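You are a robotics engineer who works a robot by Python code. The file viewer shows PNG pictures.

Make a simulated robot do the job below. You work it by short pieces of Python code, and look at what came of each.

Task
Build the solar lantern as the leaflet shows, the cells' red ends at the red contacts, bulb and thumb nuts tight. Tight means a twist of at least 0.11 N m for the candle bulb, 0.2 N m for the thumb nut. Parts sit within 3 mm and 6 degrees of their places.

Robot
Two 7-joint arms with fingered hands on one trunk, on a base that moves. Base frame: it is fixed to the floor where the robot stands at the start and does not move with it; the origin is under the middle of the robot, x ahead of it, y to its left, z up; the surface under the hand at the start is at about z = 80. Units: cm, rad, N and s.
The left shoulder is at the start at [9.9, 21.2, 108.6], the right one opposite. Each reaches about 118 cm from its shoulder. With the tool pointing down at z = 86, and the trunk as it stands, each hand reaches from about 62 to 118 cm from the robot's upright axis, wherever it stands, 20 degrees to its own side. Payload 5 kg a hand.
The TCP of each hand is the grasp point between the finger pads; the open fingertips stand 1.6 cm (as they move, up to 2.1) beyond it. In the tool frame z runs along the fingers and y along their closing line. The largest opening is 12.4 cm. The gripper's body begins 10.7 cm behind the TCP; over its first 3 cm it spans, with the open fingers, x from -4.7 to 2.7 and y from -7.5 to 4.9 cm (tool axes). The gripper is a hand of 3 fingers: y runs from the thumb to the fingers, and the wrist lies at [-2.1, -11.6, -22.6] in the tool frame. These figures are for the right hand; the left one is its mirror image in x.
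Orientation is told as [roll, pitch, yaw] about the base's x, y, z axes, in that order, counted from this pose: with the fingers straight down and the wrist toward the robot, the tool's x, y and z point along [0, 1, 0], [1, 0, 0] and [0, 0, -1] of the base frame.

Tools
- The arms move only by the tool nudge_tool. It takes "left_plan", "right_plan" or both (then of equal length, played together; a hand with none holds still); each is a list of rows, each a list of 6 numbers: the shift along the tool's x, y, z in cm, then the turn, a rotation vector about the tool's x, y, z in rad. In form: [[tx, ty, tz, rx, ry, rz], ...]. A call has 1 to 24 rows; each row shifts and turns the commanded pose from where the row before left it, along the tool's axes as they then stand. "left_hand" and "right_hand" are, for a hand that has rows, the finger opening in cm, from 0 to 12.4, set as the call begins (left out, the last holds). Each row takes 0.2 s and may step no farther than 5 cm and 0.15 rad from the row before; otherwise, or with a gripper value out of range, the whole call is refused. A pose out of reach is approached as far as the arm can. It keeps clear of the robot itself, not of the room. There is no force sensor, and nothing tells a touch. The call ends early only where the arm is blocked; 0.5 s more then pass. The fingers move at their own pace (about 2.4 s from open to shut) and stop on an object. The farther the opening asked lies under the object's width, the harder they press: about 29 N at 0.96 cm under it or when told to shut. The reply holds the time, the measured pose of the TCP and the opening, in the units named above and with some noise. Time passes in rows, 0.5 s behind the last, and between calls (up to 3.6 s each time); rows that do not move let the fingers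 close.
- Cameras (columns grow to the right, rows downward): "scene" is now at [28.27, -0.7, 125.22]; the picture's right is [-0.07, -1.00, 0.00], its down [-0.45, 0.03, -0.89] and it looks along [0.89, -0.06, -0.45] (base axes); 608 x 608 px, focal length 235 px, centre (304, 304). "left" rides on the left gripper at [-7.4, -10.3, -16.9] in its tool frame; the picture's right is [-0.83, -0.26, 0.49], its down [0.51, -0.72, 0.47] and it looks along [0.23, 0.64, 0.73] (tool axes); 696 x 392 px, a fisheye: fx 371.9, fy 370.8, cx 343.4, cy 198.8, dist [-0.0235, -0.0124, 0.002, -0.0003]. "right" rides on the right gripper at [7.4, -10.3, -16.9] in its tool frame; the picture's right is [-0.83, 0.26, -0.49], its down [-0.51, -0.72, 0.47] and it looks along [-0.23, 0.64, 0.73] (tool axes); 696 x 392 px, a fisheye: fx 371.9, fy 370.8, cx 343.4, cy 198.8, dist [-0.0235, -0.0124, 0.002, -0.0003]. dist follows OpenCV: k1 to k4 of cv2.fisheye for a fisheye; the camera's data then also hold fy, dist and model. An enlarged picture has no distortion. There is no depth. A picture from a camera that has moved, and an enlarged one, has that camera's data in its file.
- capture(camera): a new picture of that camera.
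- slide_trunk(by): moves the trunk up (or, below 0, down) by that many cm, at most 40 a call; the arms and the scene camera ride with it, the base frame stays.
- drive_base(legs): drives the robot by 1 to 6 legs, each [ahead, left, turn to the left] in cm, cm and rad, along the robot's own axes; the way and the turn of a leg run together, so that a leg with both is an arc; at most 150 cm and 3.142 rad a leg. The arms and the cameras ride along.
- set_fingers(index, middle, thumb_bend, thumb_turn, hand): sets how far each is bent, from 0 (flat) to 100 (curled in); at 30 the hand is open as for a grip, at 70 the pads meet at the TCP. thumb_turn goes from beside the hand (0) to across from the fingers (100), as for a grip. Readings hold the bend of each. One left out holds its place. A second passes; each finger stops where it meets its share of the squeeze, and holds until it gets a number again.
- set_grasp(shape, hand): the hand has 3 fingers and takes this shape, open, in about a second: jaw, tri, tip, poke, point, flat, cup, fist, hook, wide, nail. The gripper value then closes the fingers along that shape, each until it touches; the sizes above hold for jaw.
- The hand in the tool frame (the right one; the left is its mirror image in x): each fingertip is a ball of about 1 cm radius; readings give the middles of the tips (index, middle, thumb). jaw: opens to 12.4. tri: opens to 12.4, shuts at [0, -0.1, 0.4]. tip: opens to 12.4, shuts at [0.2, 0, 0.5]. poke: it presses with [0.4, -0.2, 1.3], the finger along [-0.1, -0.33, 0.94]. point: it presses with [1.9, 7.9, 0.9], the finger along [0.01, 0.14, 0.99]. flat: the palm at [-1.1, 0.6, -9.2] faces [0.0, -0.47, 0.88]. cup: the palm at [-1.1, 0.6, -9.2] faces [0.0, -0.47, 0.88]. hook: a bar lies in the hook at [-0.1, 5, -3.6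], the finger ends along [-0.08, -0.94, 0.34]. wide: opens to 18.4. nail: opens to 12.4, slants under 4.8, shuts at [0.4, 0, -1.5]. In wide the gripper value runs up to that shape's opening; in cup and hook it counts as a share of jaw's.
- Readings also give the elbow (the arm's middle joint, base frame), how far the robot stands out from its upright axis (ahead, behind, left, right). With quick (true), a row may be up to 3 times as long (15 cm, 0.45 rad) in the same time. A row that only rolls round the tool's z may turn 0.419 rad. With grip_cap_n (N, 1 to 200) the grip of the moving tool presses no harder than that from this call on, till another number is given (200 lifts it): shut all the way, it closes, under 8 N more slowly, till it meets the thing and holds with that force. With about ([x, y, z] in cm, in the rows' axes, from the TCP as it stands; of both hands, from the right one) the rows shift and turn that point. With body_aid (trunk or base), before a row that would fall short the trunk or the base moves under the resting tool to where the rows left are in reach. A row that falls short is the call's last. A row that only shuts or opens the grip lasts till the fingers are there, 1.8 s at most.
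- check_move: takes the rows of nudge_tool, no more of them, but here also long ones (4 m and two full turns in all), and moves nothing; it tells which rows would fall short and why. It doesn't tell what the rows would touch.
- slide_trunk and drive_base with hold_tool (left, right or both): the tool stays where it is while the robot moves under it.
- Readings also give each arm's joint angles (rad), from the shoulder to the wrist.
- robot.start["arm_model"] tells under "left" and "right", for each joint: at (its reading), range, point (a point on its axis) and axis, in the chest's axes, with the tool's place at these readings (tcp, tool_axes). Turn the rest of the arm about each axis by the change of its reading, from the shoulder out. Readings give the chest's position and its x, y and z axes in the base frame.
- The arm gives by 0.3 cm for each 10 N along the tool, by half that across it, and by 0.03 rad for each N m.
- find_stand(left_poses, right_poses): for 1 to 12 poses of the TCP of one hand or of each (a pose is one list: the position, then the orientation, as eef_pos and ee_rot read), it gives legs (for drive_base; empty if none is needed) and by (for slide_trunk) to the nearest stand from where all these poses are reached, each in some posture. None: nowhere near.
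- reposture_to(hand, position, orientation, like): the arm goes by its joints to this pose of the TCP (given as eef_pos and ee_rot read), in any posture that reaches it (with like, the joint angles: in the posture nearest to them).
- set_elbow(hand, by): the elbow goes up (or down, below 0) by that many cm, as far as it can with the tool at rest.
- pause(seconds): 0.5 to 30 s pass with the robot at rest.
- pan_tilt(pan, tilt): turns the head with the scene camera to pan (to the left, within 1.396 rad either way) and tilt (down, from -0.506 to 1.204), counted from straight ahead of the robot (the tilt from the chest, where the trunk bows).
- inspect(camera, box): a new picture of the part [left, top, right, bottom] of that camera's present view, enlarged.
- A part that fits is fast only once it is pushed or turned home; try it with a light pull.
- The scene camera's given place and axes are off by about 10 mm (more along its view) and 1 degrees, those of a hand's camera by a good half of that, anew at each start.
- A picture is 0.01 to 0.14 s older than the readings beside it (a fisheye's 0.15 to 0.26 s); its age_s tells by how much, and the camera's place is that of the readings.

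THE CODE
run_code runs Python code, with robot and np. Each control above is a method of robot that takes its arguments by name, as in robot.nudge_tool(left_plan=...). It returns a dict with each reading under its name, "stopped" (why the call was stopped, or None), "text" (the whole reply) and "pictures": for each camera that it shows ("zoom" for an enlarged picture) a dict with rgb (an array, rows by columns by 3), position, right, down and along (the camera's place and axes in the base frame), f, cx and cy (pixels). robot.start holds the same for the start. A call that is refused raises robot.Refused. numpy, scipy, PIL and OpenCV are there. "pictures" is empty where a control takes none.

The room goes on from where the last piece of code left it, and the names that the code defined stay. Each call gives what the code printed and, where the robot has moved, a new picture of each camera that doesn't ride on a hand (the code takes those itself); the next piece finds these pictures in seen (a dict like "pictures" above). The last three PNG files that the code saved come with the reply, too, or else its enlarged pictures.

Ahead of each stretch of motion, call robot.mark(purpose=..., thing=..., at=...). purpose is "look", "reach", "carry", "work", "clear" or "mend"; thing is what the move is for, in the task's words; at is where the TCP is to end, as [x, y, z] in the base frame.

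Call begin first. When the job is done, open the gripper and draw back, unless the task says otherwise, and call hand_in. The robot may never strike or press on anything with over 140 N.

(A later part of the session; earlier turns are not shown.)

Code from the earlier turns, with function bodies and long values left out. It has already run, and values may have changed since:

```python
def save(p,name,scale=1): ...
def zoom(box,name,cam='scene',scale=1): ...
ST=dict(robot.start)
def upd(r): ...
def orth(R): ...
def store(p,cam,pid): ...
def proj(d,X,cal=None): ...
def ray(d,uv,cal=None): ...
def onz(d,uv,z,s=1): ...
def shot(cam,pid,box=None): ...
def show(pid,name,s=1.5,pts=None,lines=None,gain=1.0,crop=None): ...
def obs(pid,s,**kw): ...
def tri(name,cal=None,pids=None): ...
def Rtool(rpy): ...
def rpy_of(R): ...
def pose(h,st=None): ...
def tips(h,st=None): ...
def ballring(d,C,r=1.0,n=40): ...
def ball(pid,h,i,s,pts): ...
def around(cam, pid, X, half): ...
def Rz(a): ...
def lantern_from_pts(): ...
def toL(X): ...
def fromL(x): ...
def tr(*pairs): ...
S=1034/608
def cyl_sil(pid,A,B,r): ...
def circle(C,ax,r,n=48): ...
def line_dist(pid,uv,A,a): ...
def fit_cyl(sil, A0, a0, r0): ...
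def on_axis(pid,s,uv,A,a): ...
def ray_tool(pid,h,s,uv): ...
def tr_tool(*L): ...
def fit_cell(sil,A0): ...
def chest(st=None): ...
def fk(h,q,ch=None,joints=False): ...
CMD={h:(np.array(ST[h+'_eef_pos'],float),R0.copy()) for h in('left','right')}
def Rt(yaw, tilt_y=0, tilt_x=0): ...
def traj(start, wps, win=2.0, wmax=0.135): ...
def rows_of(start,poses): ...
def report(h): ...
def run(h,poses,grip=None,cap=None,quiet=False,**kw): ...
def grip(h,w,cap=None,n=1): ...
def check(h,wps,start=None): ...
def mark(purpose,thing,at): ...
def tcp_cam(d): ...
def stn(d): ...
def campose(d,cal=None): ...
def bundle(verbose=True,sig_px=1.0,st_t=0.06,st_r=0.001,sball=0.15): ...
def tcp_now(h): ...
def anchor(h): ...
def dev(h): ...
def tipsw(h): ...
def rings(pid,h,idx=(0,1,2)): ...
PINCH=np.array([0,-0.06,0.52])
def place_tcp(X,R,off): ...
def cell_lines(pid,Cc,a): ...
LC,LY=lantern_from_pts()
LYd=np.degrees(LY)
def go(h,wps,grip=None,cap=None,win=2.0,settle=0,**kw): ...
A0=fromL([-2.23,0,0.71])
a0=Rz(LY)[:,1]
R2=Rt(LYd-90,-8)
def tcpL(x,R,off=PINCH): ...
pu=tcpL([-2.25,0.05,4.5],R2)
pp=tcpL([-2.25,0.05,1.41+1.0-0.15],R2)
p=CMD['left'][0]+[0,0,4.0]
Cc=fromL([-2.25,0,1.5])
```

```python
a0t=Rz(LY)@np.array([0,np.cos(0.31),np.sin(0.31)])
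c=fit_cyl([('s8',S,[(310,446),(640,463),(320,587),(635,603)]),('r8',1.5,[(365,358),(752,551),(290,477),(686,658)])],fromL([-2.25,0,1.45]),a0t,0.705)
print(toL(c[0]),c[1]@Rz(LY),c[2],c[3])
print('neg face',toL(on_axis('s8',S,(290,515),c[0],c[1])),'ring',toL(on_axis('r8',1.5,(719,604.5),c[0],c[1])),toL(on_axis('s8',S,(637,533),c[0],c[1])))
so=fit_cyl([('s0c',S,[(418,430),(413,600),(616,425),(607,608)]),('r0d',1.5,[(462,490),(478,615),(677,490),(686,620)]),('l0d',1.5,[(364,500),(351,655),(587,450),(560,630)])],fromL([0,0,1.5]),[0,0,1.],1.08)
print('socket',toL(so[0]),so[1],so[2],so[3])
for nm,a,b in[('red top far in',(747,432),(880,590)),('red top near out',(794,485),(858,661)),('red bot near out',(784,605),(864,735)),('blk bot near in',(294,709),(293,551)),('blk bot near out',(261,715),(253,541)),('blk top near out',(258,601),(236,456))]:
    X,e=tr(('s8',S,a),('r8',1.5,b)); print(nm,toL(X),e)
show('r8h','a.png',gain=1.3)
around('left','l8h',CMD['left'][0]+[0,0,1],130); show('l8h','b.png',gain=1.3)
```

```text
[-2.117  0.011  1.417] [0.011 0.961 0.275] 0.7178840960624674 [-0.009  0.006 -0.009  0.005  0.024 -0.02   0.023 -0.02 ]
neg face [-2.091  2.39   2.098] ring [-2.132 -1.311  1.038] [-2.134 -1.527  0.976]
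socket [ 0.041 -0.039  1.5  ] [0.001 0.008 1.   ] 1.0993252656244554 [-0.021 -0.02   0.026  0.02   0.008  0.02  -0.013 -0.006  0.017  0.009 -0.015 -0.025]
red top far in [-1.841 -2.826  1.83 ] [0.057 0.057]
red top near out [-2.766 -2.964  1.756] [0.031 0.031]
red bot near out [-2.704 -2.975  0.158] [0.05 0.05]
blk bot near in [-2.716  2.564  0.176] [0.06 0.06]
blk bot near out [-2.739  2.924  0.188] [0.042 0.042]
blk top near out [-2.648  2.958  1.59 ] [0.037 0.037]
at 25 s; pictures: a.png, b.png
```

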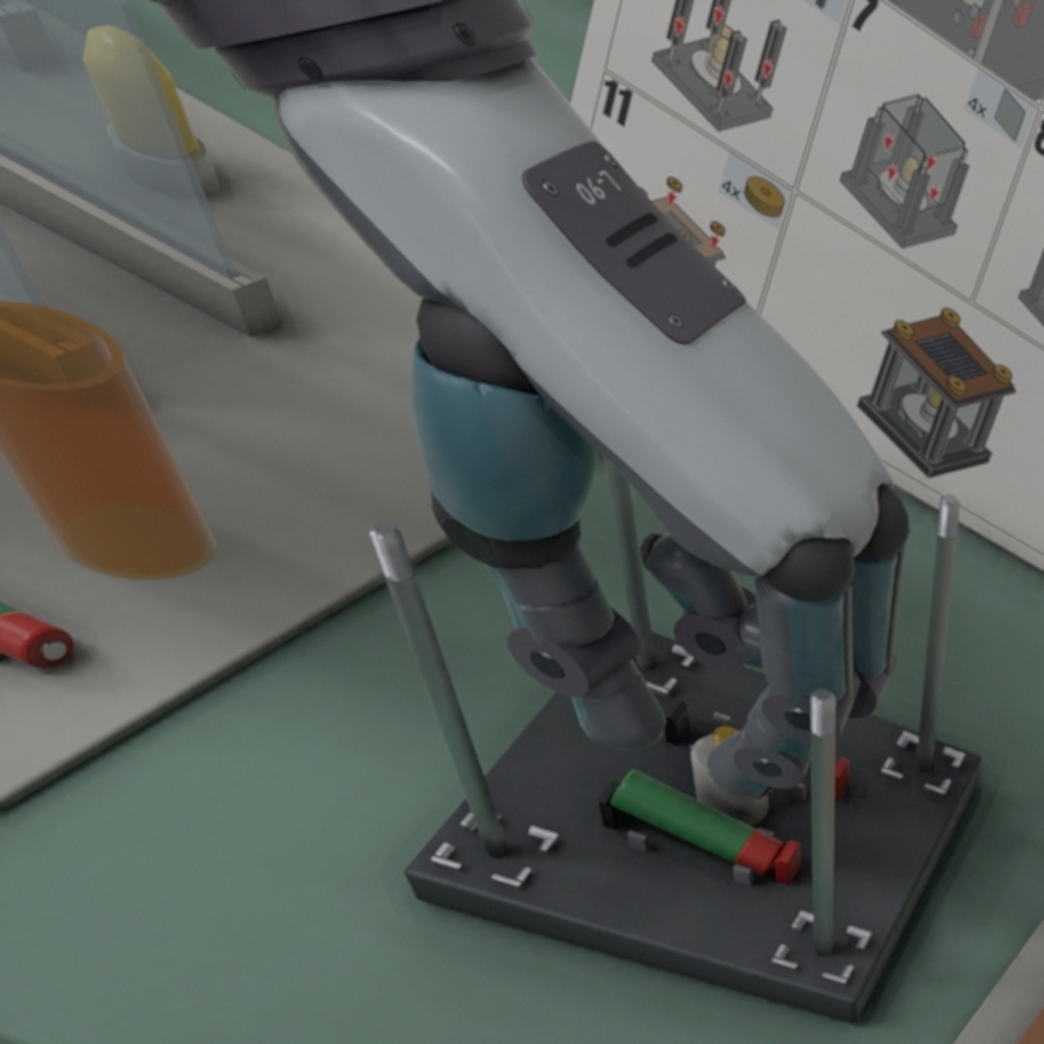

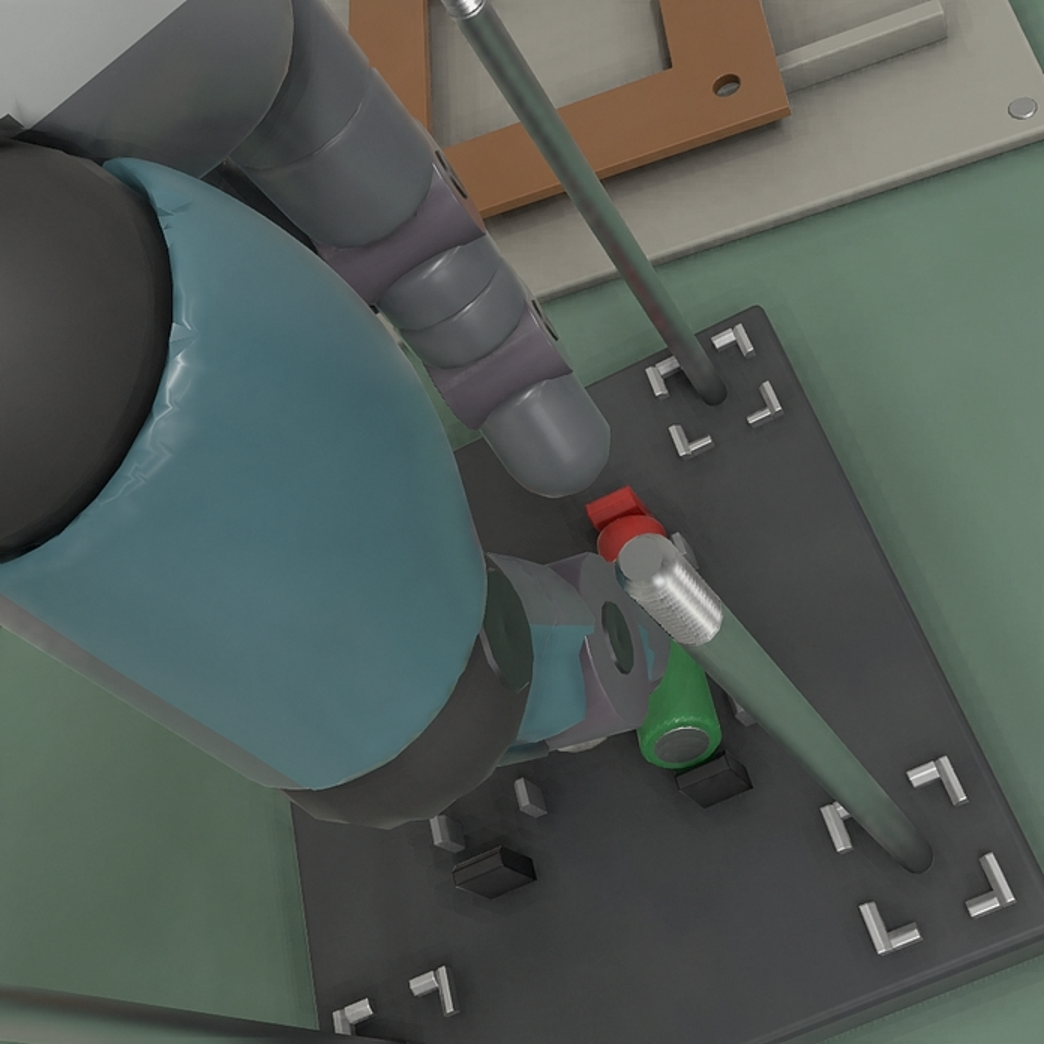

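```python
pg,Rg=tcp_now('left')
def tt(*L):
    X,e=tr(*L); return Rg.T@(X-pg),e
print('iDIP',tt(('s8h',S,(645,710)),('r8h',1.5,(766,766)),('l8h',1.5,(544,320))))
print('iPIP',tt(('s8h',S,(699,583)),('r8h',1.5,(795,718)),('l8h',1.5,(451,175))))
print('tIP',tt(('s8h',S,(391,717)),('r8h',1.5,(546,664)),('l8h',1.5,(618,637))))
print('tMCP',tt(('s8h',S,(335,560)),('l8h',1.5,(505,625))))
print('mDIP',tt(('s8h',S,(515,585)),('r8h',1.5,(710,642))))
print('iMCP',tt(('s8h',S,(697,335)),('r8h',1.5,(807,568))))
print('mMCP',tt(('s8h',S,(676,300)),('r8h',1.5,(870,522))))
print('tCMC',tt(('s8h',S,(362,283)),('r8h',1.5,(478,345))))
print('itip',tt(('s8h',S,(577,763)),('r8h',1.5,(748,762)),('l8h',1.5,(552,440))))
print('ttip',tt(('s8h',S,(428,783)),('r8h',1.5,(620,712))))
# palm underside from silhouettes: where rays cross tool planes x = const (left-hand coordinates)
def xplane(pid,h,s,uv,x):
    o,v=ray_tool(pid,h,s,uv); o=o*[-1,1,1]; v=v*[-1,1,1]; return o+v*(x-o[0])/v[0]
for uv in[(350,530),(420,546),(505,540),(712,476),(790,479),(835,474),(900,448),(1030,402)]:
    print(uv,[xplane('s0rh','right',S,uv,x)[1:] for x in(-2,0,2,3,4,4.7)])
```

```text
iDIP (array([-1.409,  2.7  , -1.204]), array([0.062, 0.071, 0.028]))
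iPIP (array([-1.883,  3.647, -4.216]), array([0.112, 0.066, 0.065]))
tIP (array([-1.313, -3.212, -2.092]), array([0.098, 0.078, 0.043]))
tMCP (array([-1.723, -4.416, -6.009]), array([0.006, 0.006]))
mDIP (array([ 0.316,  0.393, -3.888]), array([0.065, 0.065]))
iMCP (array([-1.846,  3.638, -9.827]), array([0.02, 0.02]))
mMCP (array([ 0.8  ,  4.303, -9.96 ]), array([0.275, 0.275]))
tCMC (array([ -1.601,  -3.706, -11.957]), array([0.129, 0.129]))
itip (array([-0.181,  1.651,  0.377]), array([0.116, 0.205, 0.098]))
ttip (array([-0.106, -1.95 ,  0.18 ]), array([0.175, 0.175]))
(350, 530) [array([ 3.57 , -9.096]), array([ 5.915, -8.774]), array([ 8.259, -8.453]), array([ 9.431, -8.293]), array([10.603, -8.132]), array([11.423, -8.02 ])]
(420, 546) [array([ 0.799, -9.011]), array([ 2.99 , -8.686]), array([ 5.182, -8.36 ]), array([ 6.278, -8.197]), array([ 7.374, -8.034]), array([ 8.141, -7.92 ])]
(505, 540) [array([-1.869, -9.557]), array([ 0.175, -9.261]), array([ 2.22 , -8.965]), array([ 3.243, -8.817]), array([ 4.265, -8.669]), array([ 4.981, -8.566])]
(712, 476) [array([ -6.605, -11.691]), array([ -4.821, -11.512]), array([ -3.036, -11.334]), array([ -2.144, -11.245]), array([ -1.252, -11.155]), array([ -0.628, -11.093])]
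(790, 479) [array([ -8.333, -11.796]), array([ -6.644, -11.623]), array([ -4.955, -11.45 ]), array([ -4.111, -11.364]), array([ -3.266, -11.278]), array([ -2.675, -11.217])]
(835, 474) [array([ -9.192, -11.986]), array([ -7.55 , -11.823]), array([ -5.908, -11.661]), array([ -5.087, -11.58 ]), array([ -4.266, -11.499]), array([ -3.691, -11.442])]
(900, 448) [array([-10.179, -12.601]), array([ -8.591, -12.473]), array([ -7.004, -12.345]), array([ -6.21, -12.28]), array([ -5.416, -12.216]), array([ -4.86 , -12.171])]
(1030, 402) [array([-11.992, -13.594]), array([-10.505, -13.52 ]), array([ -9.017, -13.446]), array([ -8.273, -13.41 ]), array([ -7.529, -13.373]), array([ -7.008, -13.347])]
at 25 s; pictures: none, as the robot has not moved
```

```python
TH=np.array(ST['left_fingertips'][2]); print(TH)
def thumbL():
    return toL(tipsw('left')[2])
p=tcpL([-2.1,2.15,4.15],R2,TH)
mark('mend','cell',p)
go('left',[(p+[0,0,0.8],R2,1.2),(p,R2,0.6)],settle=1); dev('left'); print(thumbL(),ST['left_fingertips'])
Cc=fromL([-2.25,0.6,2.3])
around('scene','s8',Cc,17); show('s8','a.png',s=1.7,gain=1.5,lines=rings('s8','left',(0,2)))
around('right','r8',Cc,28); show('r8','b.png',gain=1.5,lines=rings('r8','left',(0,2)))
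```

```text
[ 0.01 -1.84  0.44]
left t 26.2 pos [ 79.88 -10.68  86.54] err [-0.055  0.058  0.016] rot err(deg) [ 0.134 -0.062 -0.019] w 1.62 stopped None
  dev left [ 79.835 -10.692  86.59 ] off [-0.101  0.047  0.066] [ 0.09  -0.083 -0.19 ]
[-2.179  2.221  4.218] [[-0.29, 1.75, 0.51], [1.28, -0.47, -5.59], [0.01, -1.84, 0.44]]
at 26 s; pictures: scene, a.png, b.png
```

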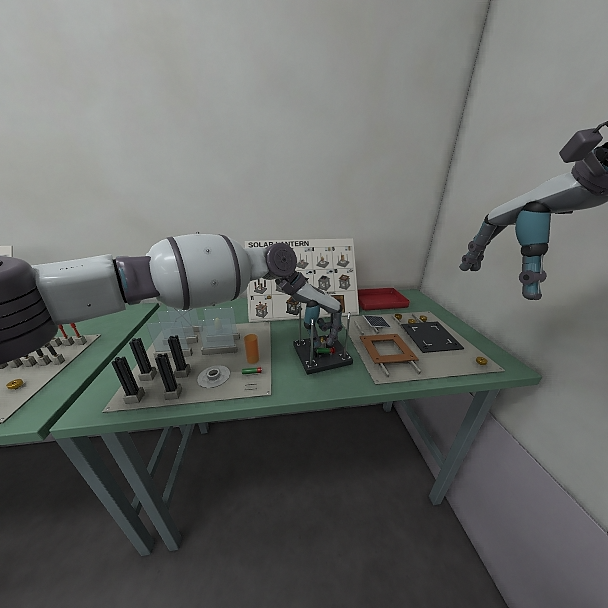

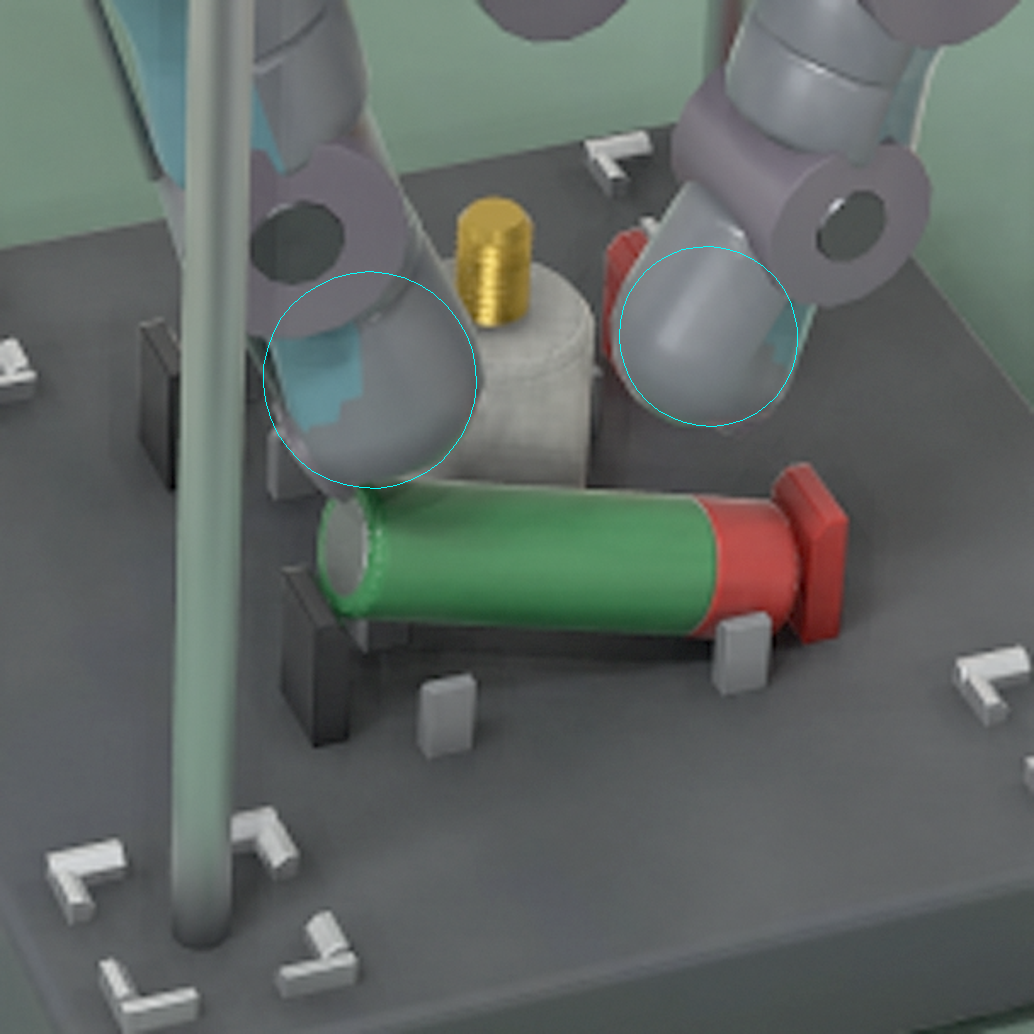

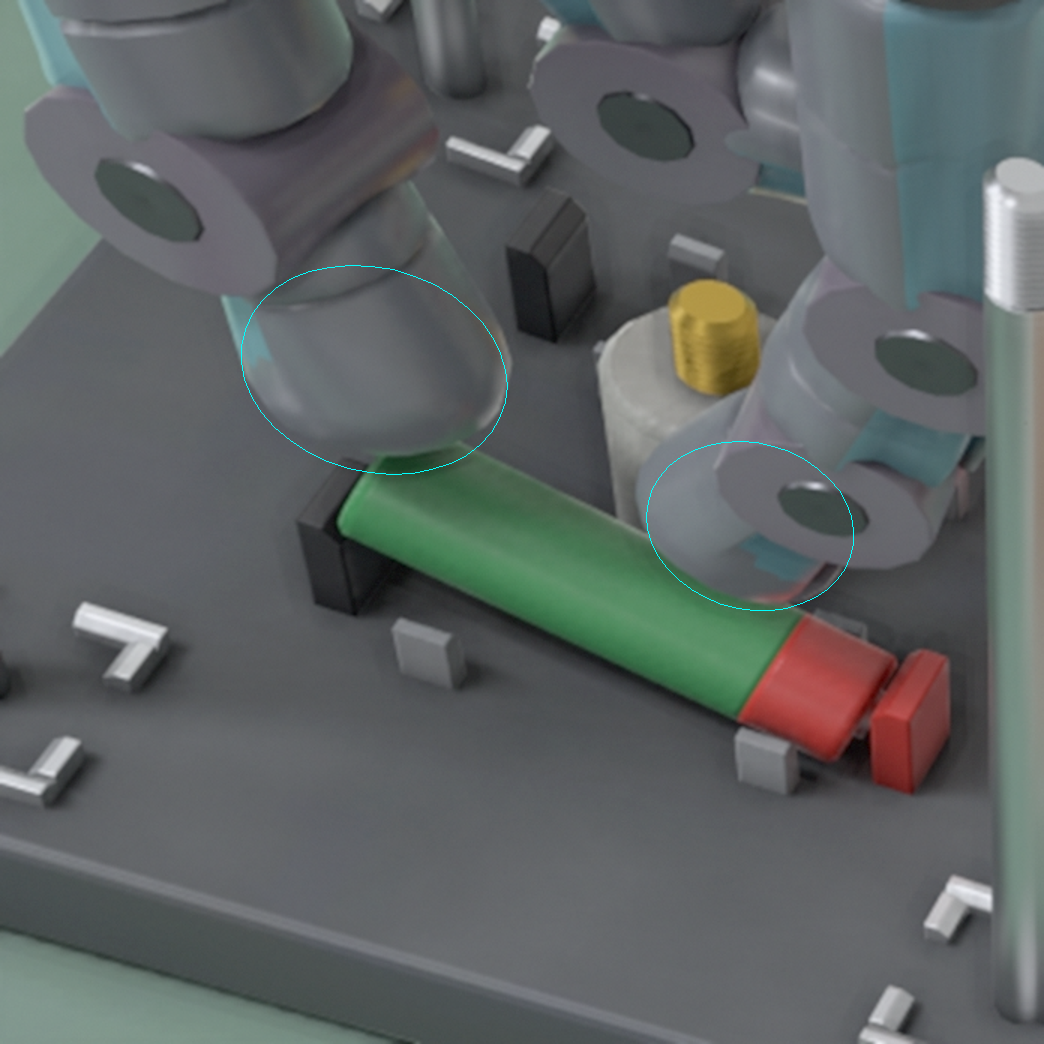

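```python
def dL(x): return Rz(LY)@np.array(x,float)
p1=CMD['left'][0]+dL([0.04,-0.08,-0.66]); p2=p1+dL([0,0.45,0])
mark('mend','cell',p2)
go('left',[(p1,R2,0.3),(p2,R2,0.12)],win=1.0,settle=1); dev('left'); print(thumbL(),ST['left_fingertips'])
def look_cell(Cc):
    around('scene','s8',Cc,17); show('s8','a.png',s=1.7,gain=1.5)
    around('right','r8',Cc,28); show('r8','b.png',gain=1.5)
look_cell(Cc)
```

```text
left t 28.2 pos [ 79.96 -10.35  85.99] err [0.077 0.02  0.126] rot err(deg) [ 0.134 -0.062 -0.019] w 1.52 stopped None
  dev left [ 79.944 -10.116  85.964] off [0.061 0.254 0.1  ] [ 0.161  0.037 -0.082]
[-1.867  2.842  3.576] [[-0.29, 1.75, 0.51], [1.28, -0.47, -5.59], [0.08, -1.93, 0.45]]
at 28 s; pictures: scene, a.png, b.png
```

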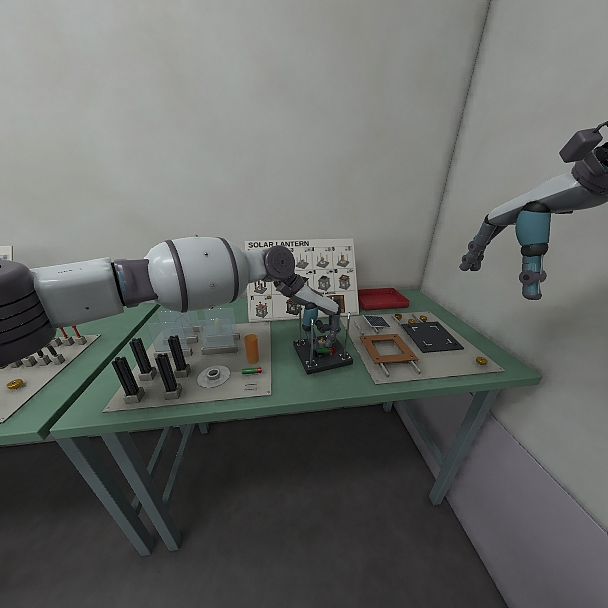

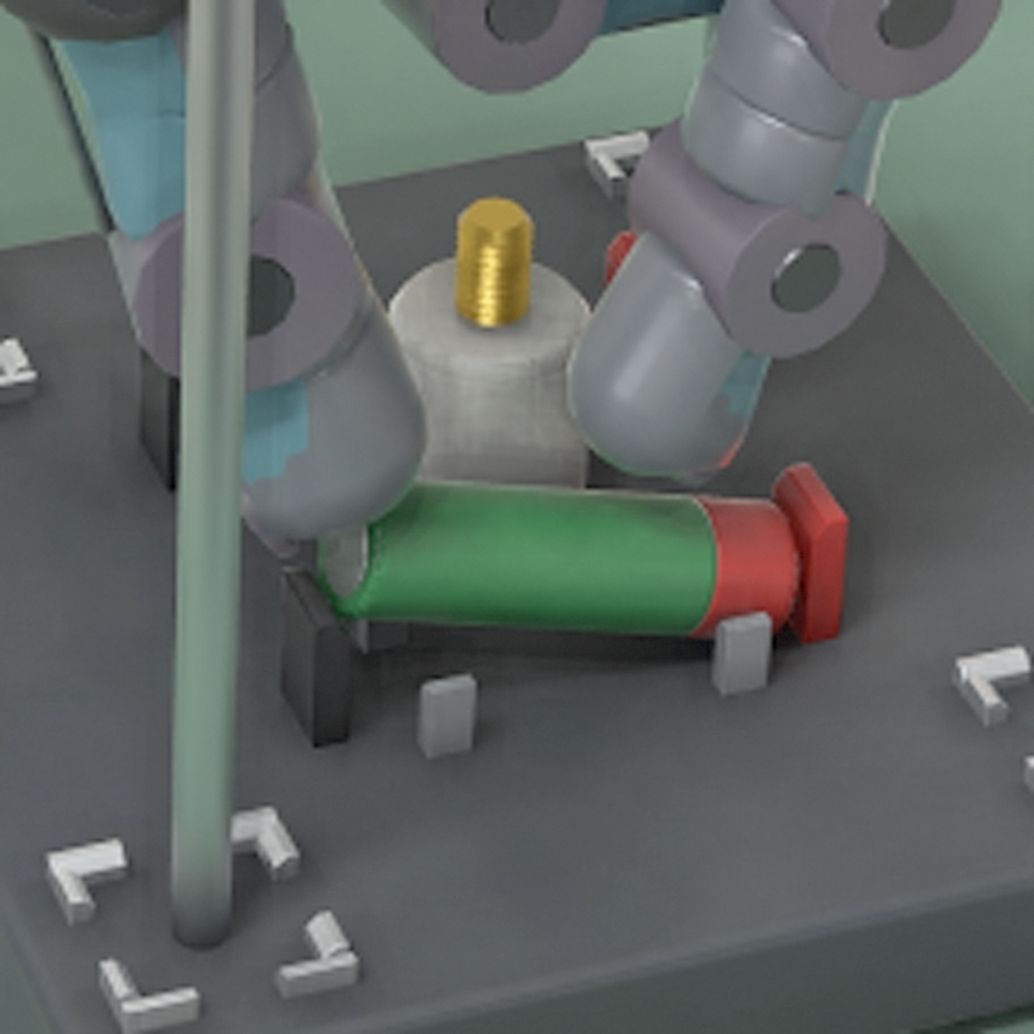

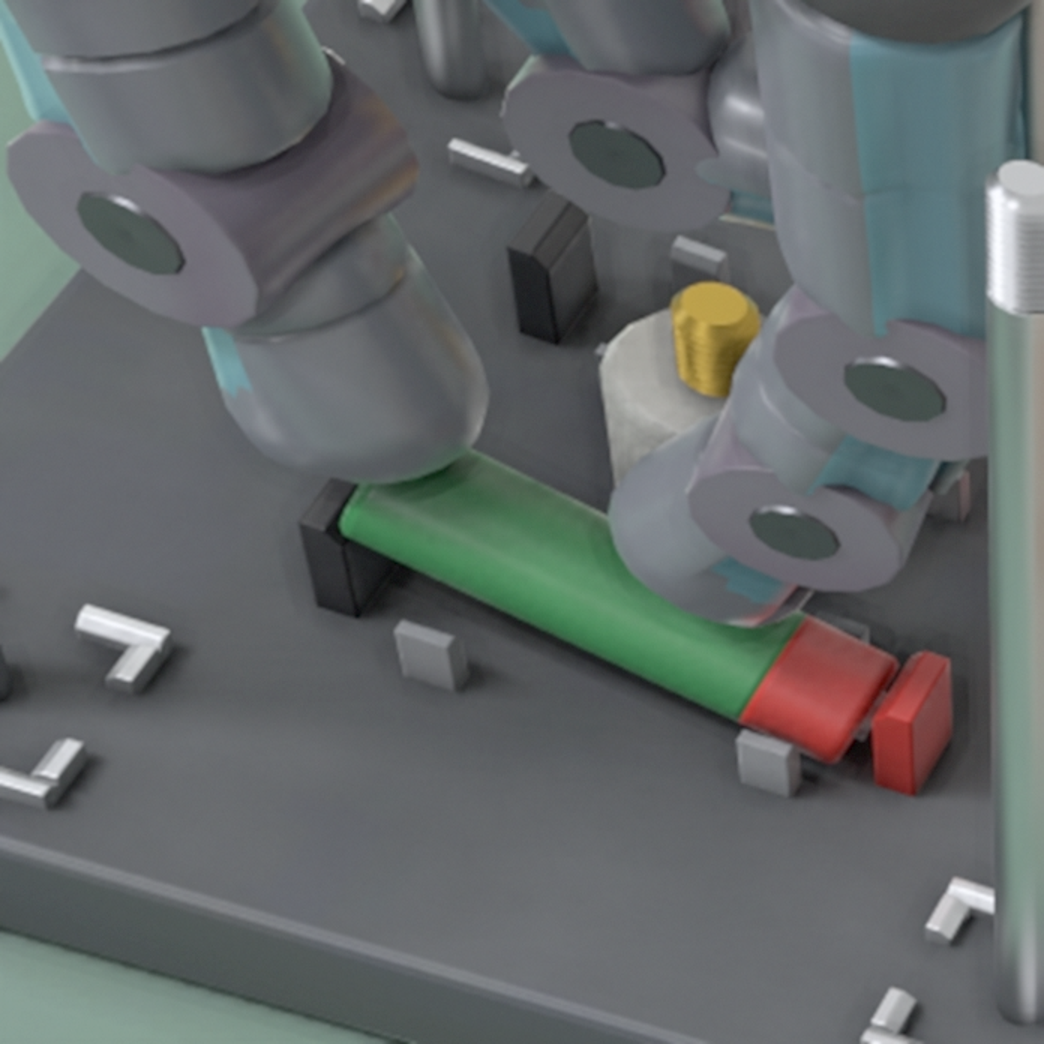

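```python
IX=np.array(ST['left_fingertips'][0])
def idxL(): return toL(tipsw('left')[0])
p=tcpL([-2.12,1.5,3.95],R2,IX)+[0.05,-0.1,-0.07]
mark('mend','cell',p)
p0=CMD['left'][0]
go('left',[(p0+[0,0,1.1],R2,0.8),(p+[0,0,0.45],R2,1.0),(p,R2,0.5)],win=1.5,settle=1); dev('left'); print(idxL(),ST['left_fingertips'])
Cc=fromL([-2.25,0.9,2.3]); around('scene','s8',Cc,17); show('s8','a.png',s=1.7,gain=1.5,lines=rings('s8','left',(0,2)))
around('right','r8',Cc,28); show('r8','b.png',gain=1.5,lines=rings('r8','left',(0,2)))
```

```text
left t 29.9 pos [79.52 -8.   86.26] err [-0.016 -0.081 -0.021] rot err(deg) [ 0.134 -0.062 -0.019] w 1.49 stopped None
  dev left [79.445 -7.933 86.307] off [-0.091 -0.014  0.026] [ 0.042  0.071 -0.008]
[-2.189  1.4    3.905] [[-0.29, 1.75, 0.51], [1.28, -0.47, -5.59], [0.08, -1.93, 0.45]]
at 30 s; pictures: scene, a.png, b.png
```

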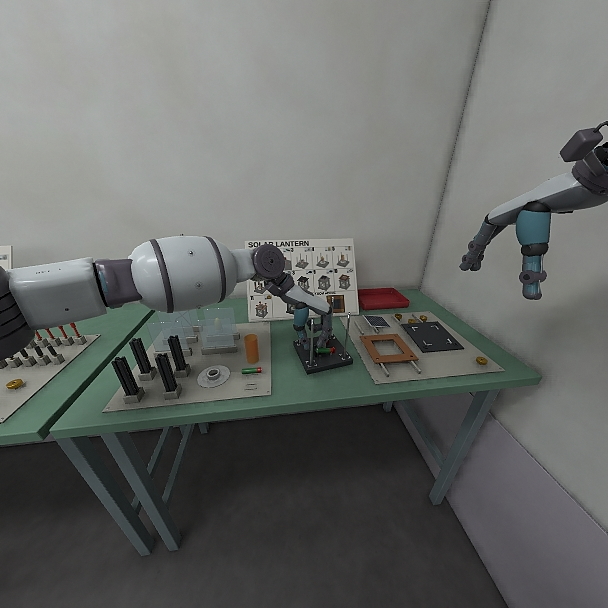

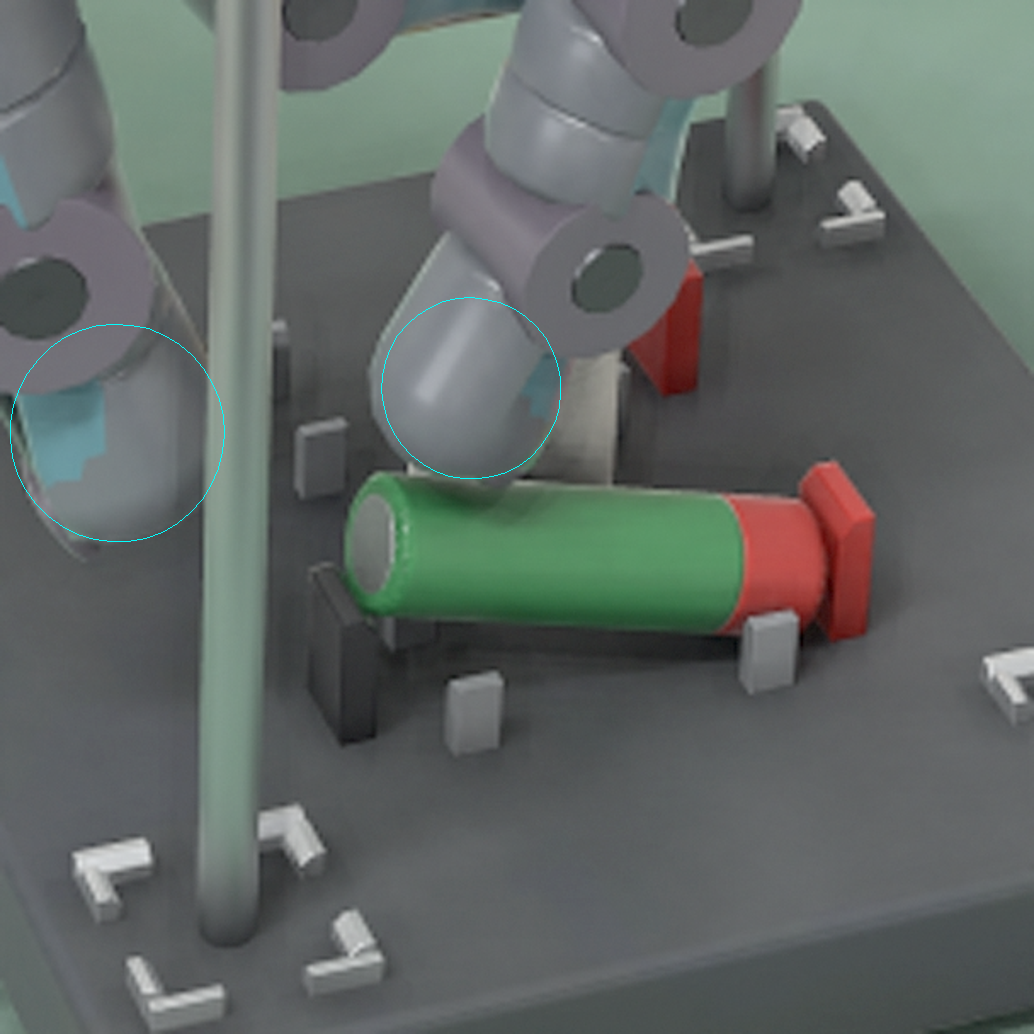

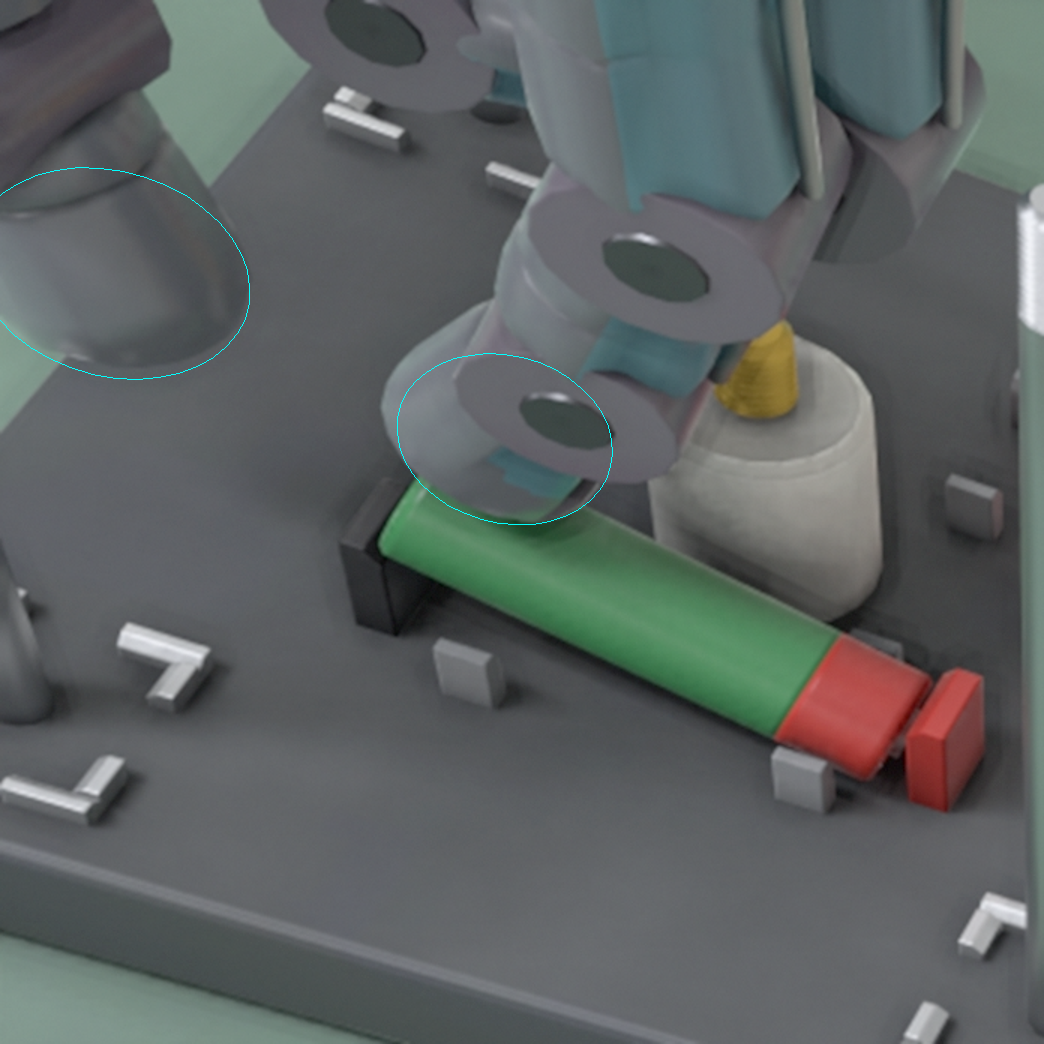

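```python
p1=CMD['left'][0]+dL([0.03,0.05,-0.75]); p2=p1+dL([0,0.6,0.1])
mark('mend','cell',p2)
go('left',[(p1,R2,0.35),(p2,R2,0.15)],win=1.0,settle=1); dev('left'); print(idxL(),ST['left_fingertips'])
look_cell(Cc)
```

```text
left t 32.2 pos [79.35 -7.54 86.09] err [-0.054 -0.258  0.459] rot err(deg) [-0.435 -0.148 -0.019] w 1.41 stopped None
  dev left [79.409 -7.412 86.152] off [ 0.005 -0.131  0.521] [-0.491 -0.181  0.034]
[-1.972  1.74   3.673] [[-0.16, 1.94, 0.61], [1.28, -0.47, -5.59], [0.08, -1.93, 0.45]]
at 33 s; pictures: scene, a.png, b.png
```

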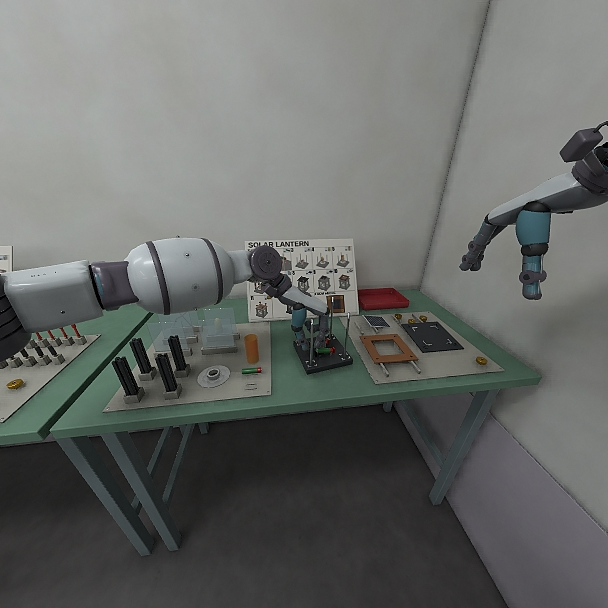

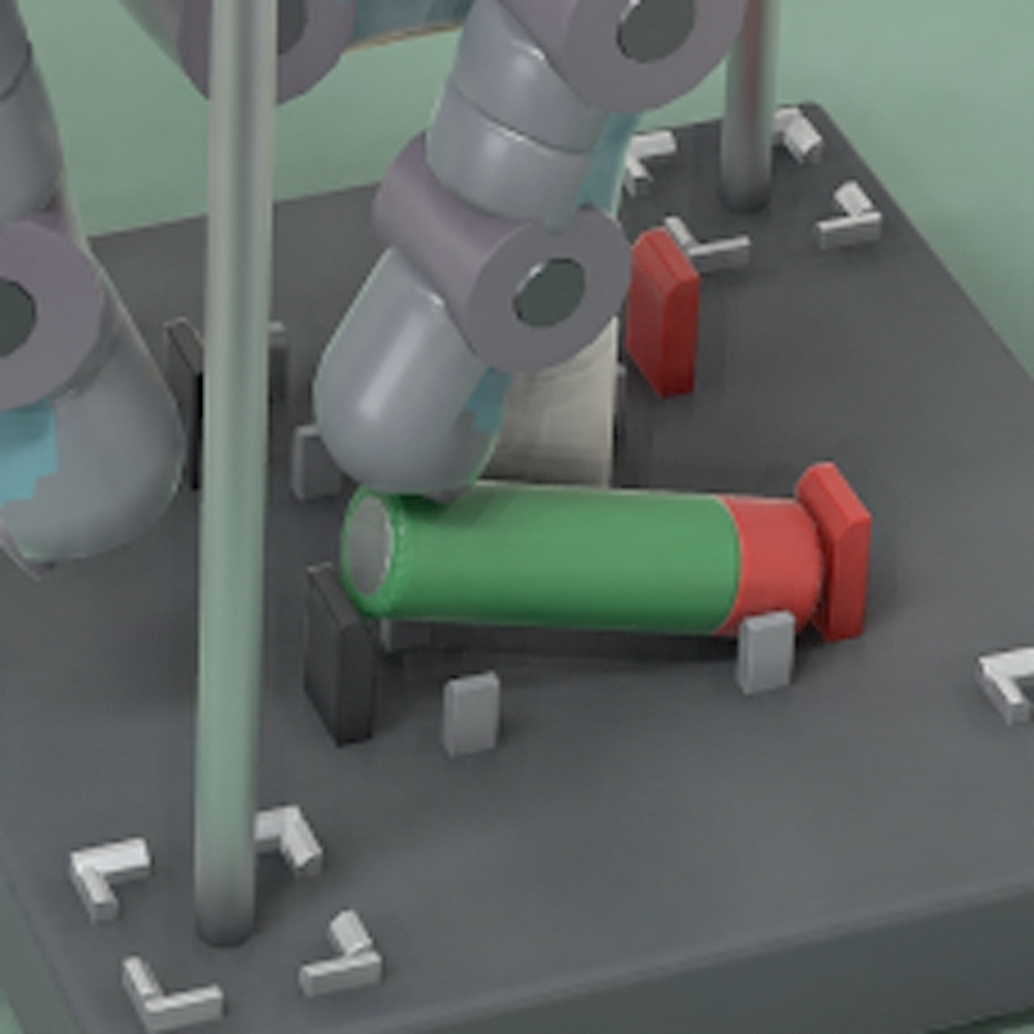

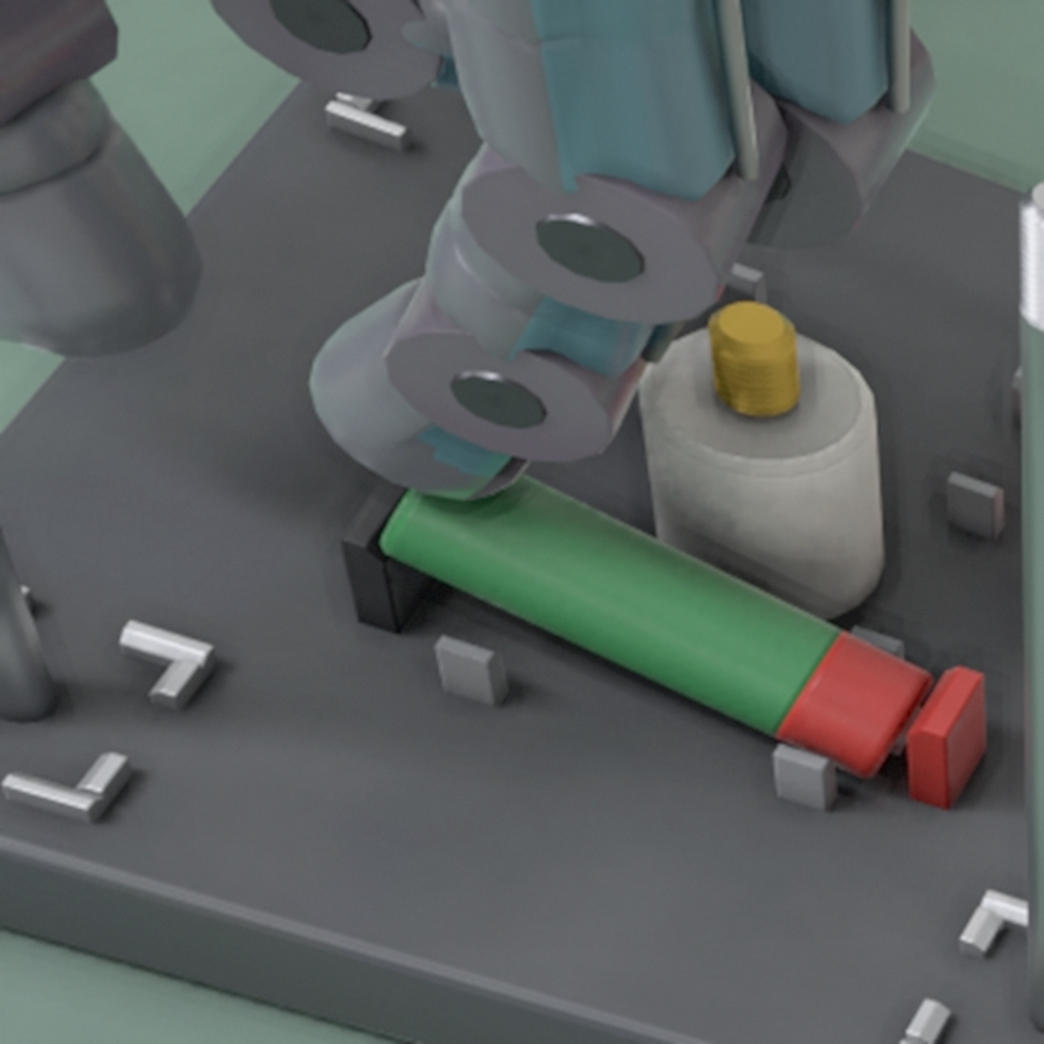

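```python
p2=CMD['left'][0]+dL([-0.08,0.42,0.12])
mark('mend','cell',p2)
go('left',[(p2,R2,0.15)],win=1.0,settle=1); dev('left'); print(idxL(),ST['left_fingertips'])
look_cell(Cc)
```

```text
left t 34.4 pos [79.21 -7.06 86.1 ] err [-0.012 -0.166  0.349] rot err(deg) [-0.324 -0.12  -0.019] w 1.32 stopped None
  dev left [79.294 -7.003 86.185] off [ 0.072 -0.108  0.434] [-0.366 -0.126  0.044]
[-2.078  2.224  3.611] [[-0.24, 1.86, 0.69], [1.28, -0.47, -5.59], [0.08, -1.93, 0.45]]
at 34 s; pictures: scene, a.png, b.png
```

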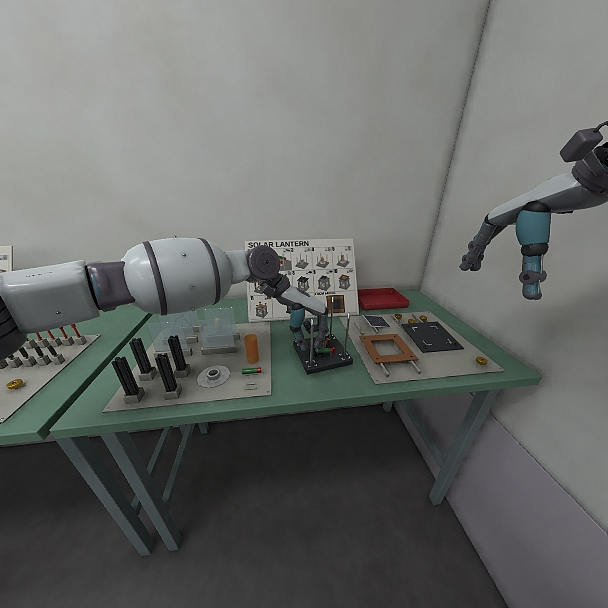

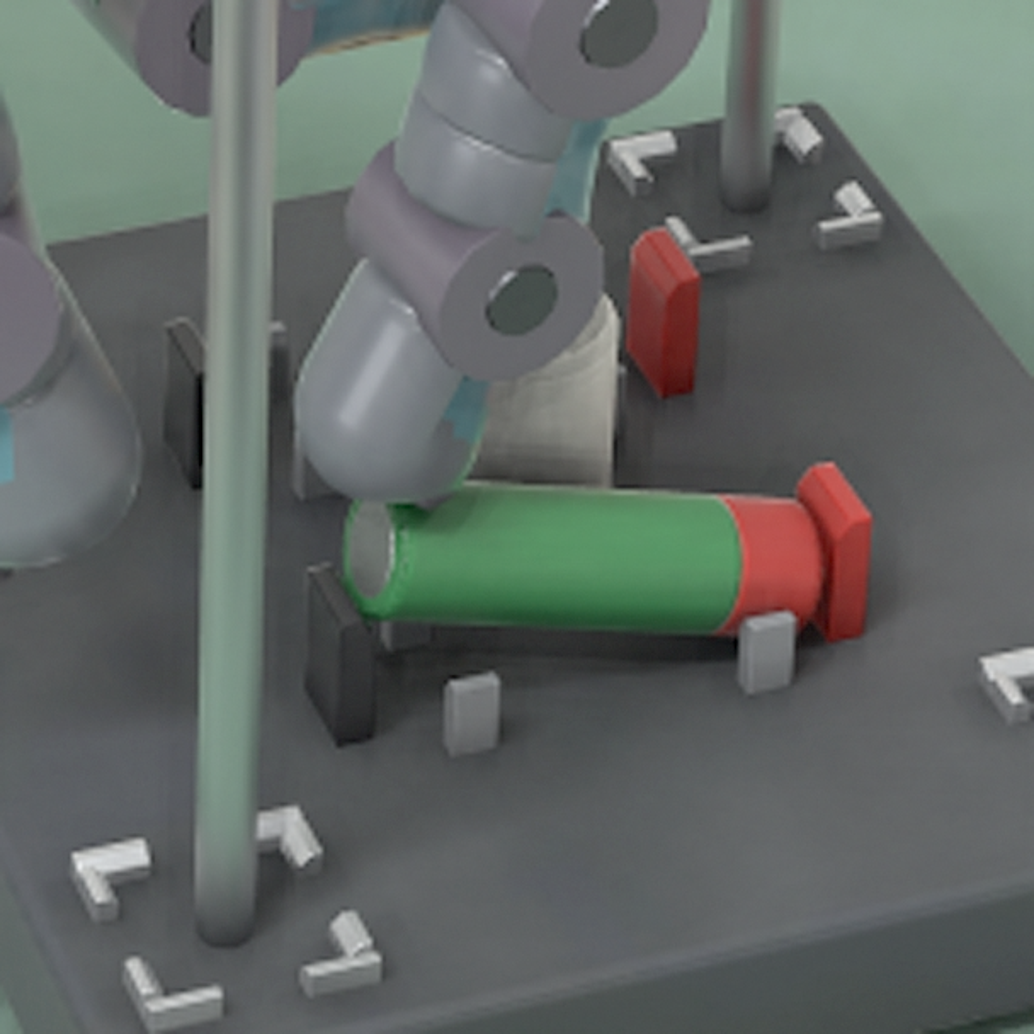

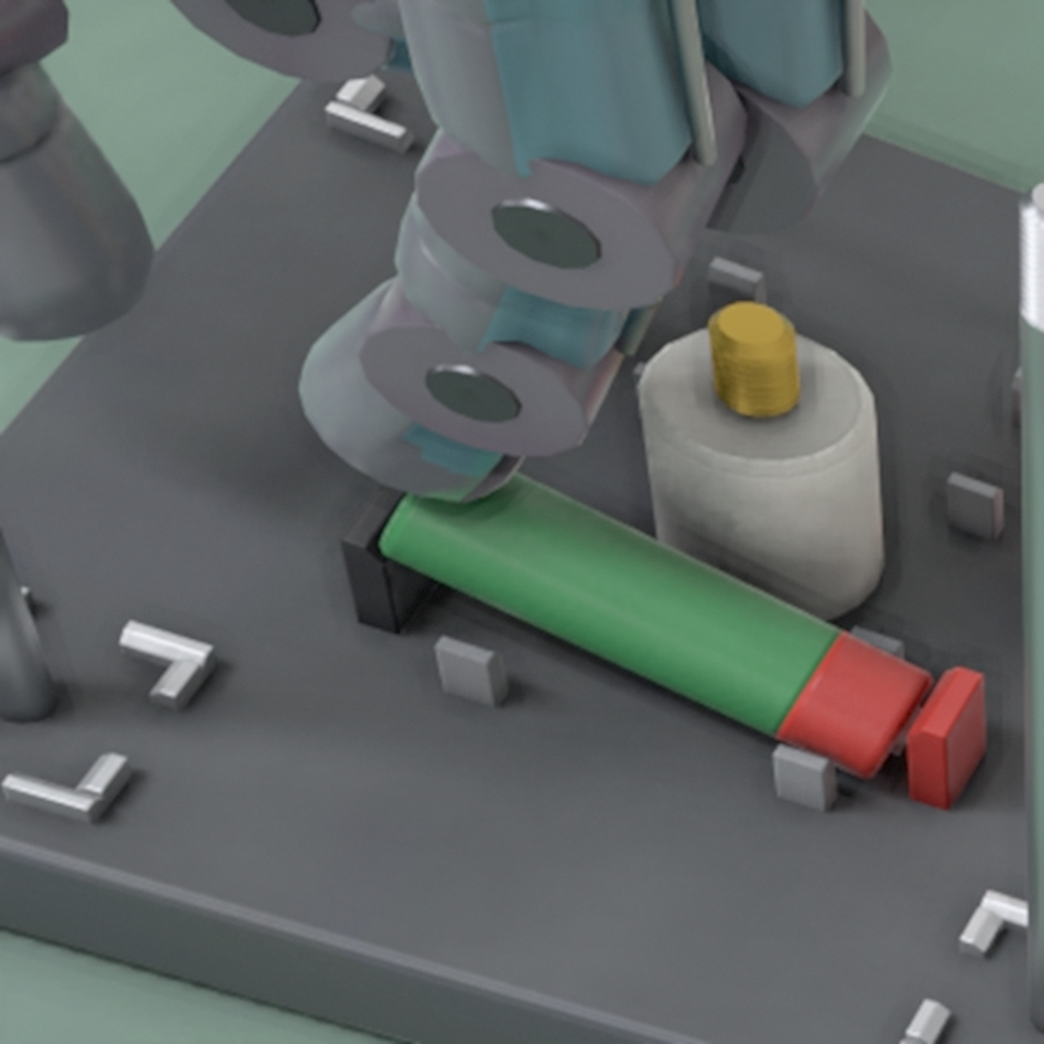

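```python
p2=CMD['left'][0]+dL([0,0.33,0.12])
mark('mend','cell',p2)
go('left',[(p2,R2,0.12)],win=1.0,settle=1); dev('left'); print(idxL(),ST['left_fingertips'])
look_cell(Cc)
```

```text
left t 35.8 pos [79.11 -6.52 85.87] err [-0.031  0.055 -0.001] rot err(deg) [ 0.05   0.035 -0.019] w 1.29 stopped None
  dev left [79.142 -6.458 85.953] off [0.001 0.116 0.082] [ 0.026  0.049 -0.009]
[-2.169  3.284  3.538] [[-0.34, 1.37, 0.53], [1.28, -0.47, -5.59], [0.08, -1.93, 0.45]]
at 36 s; pictures: scene, a.png, b.png
```

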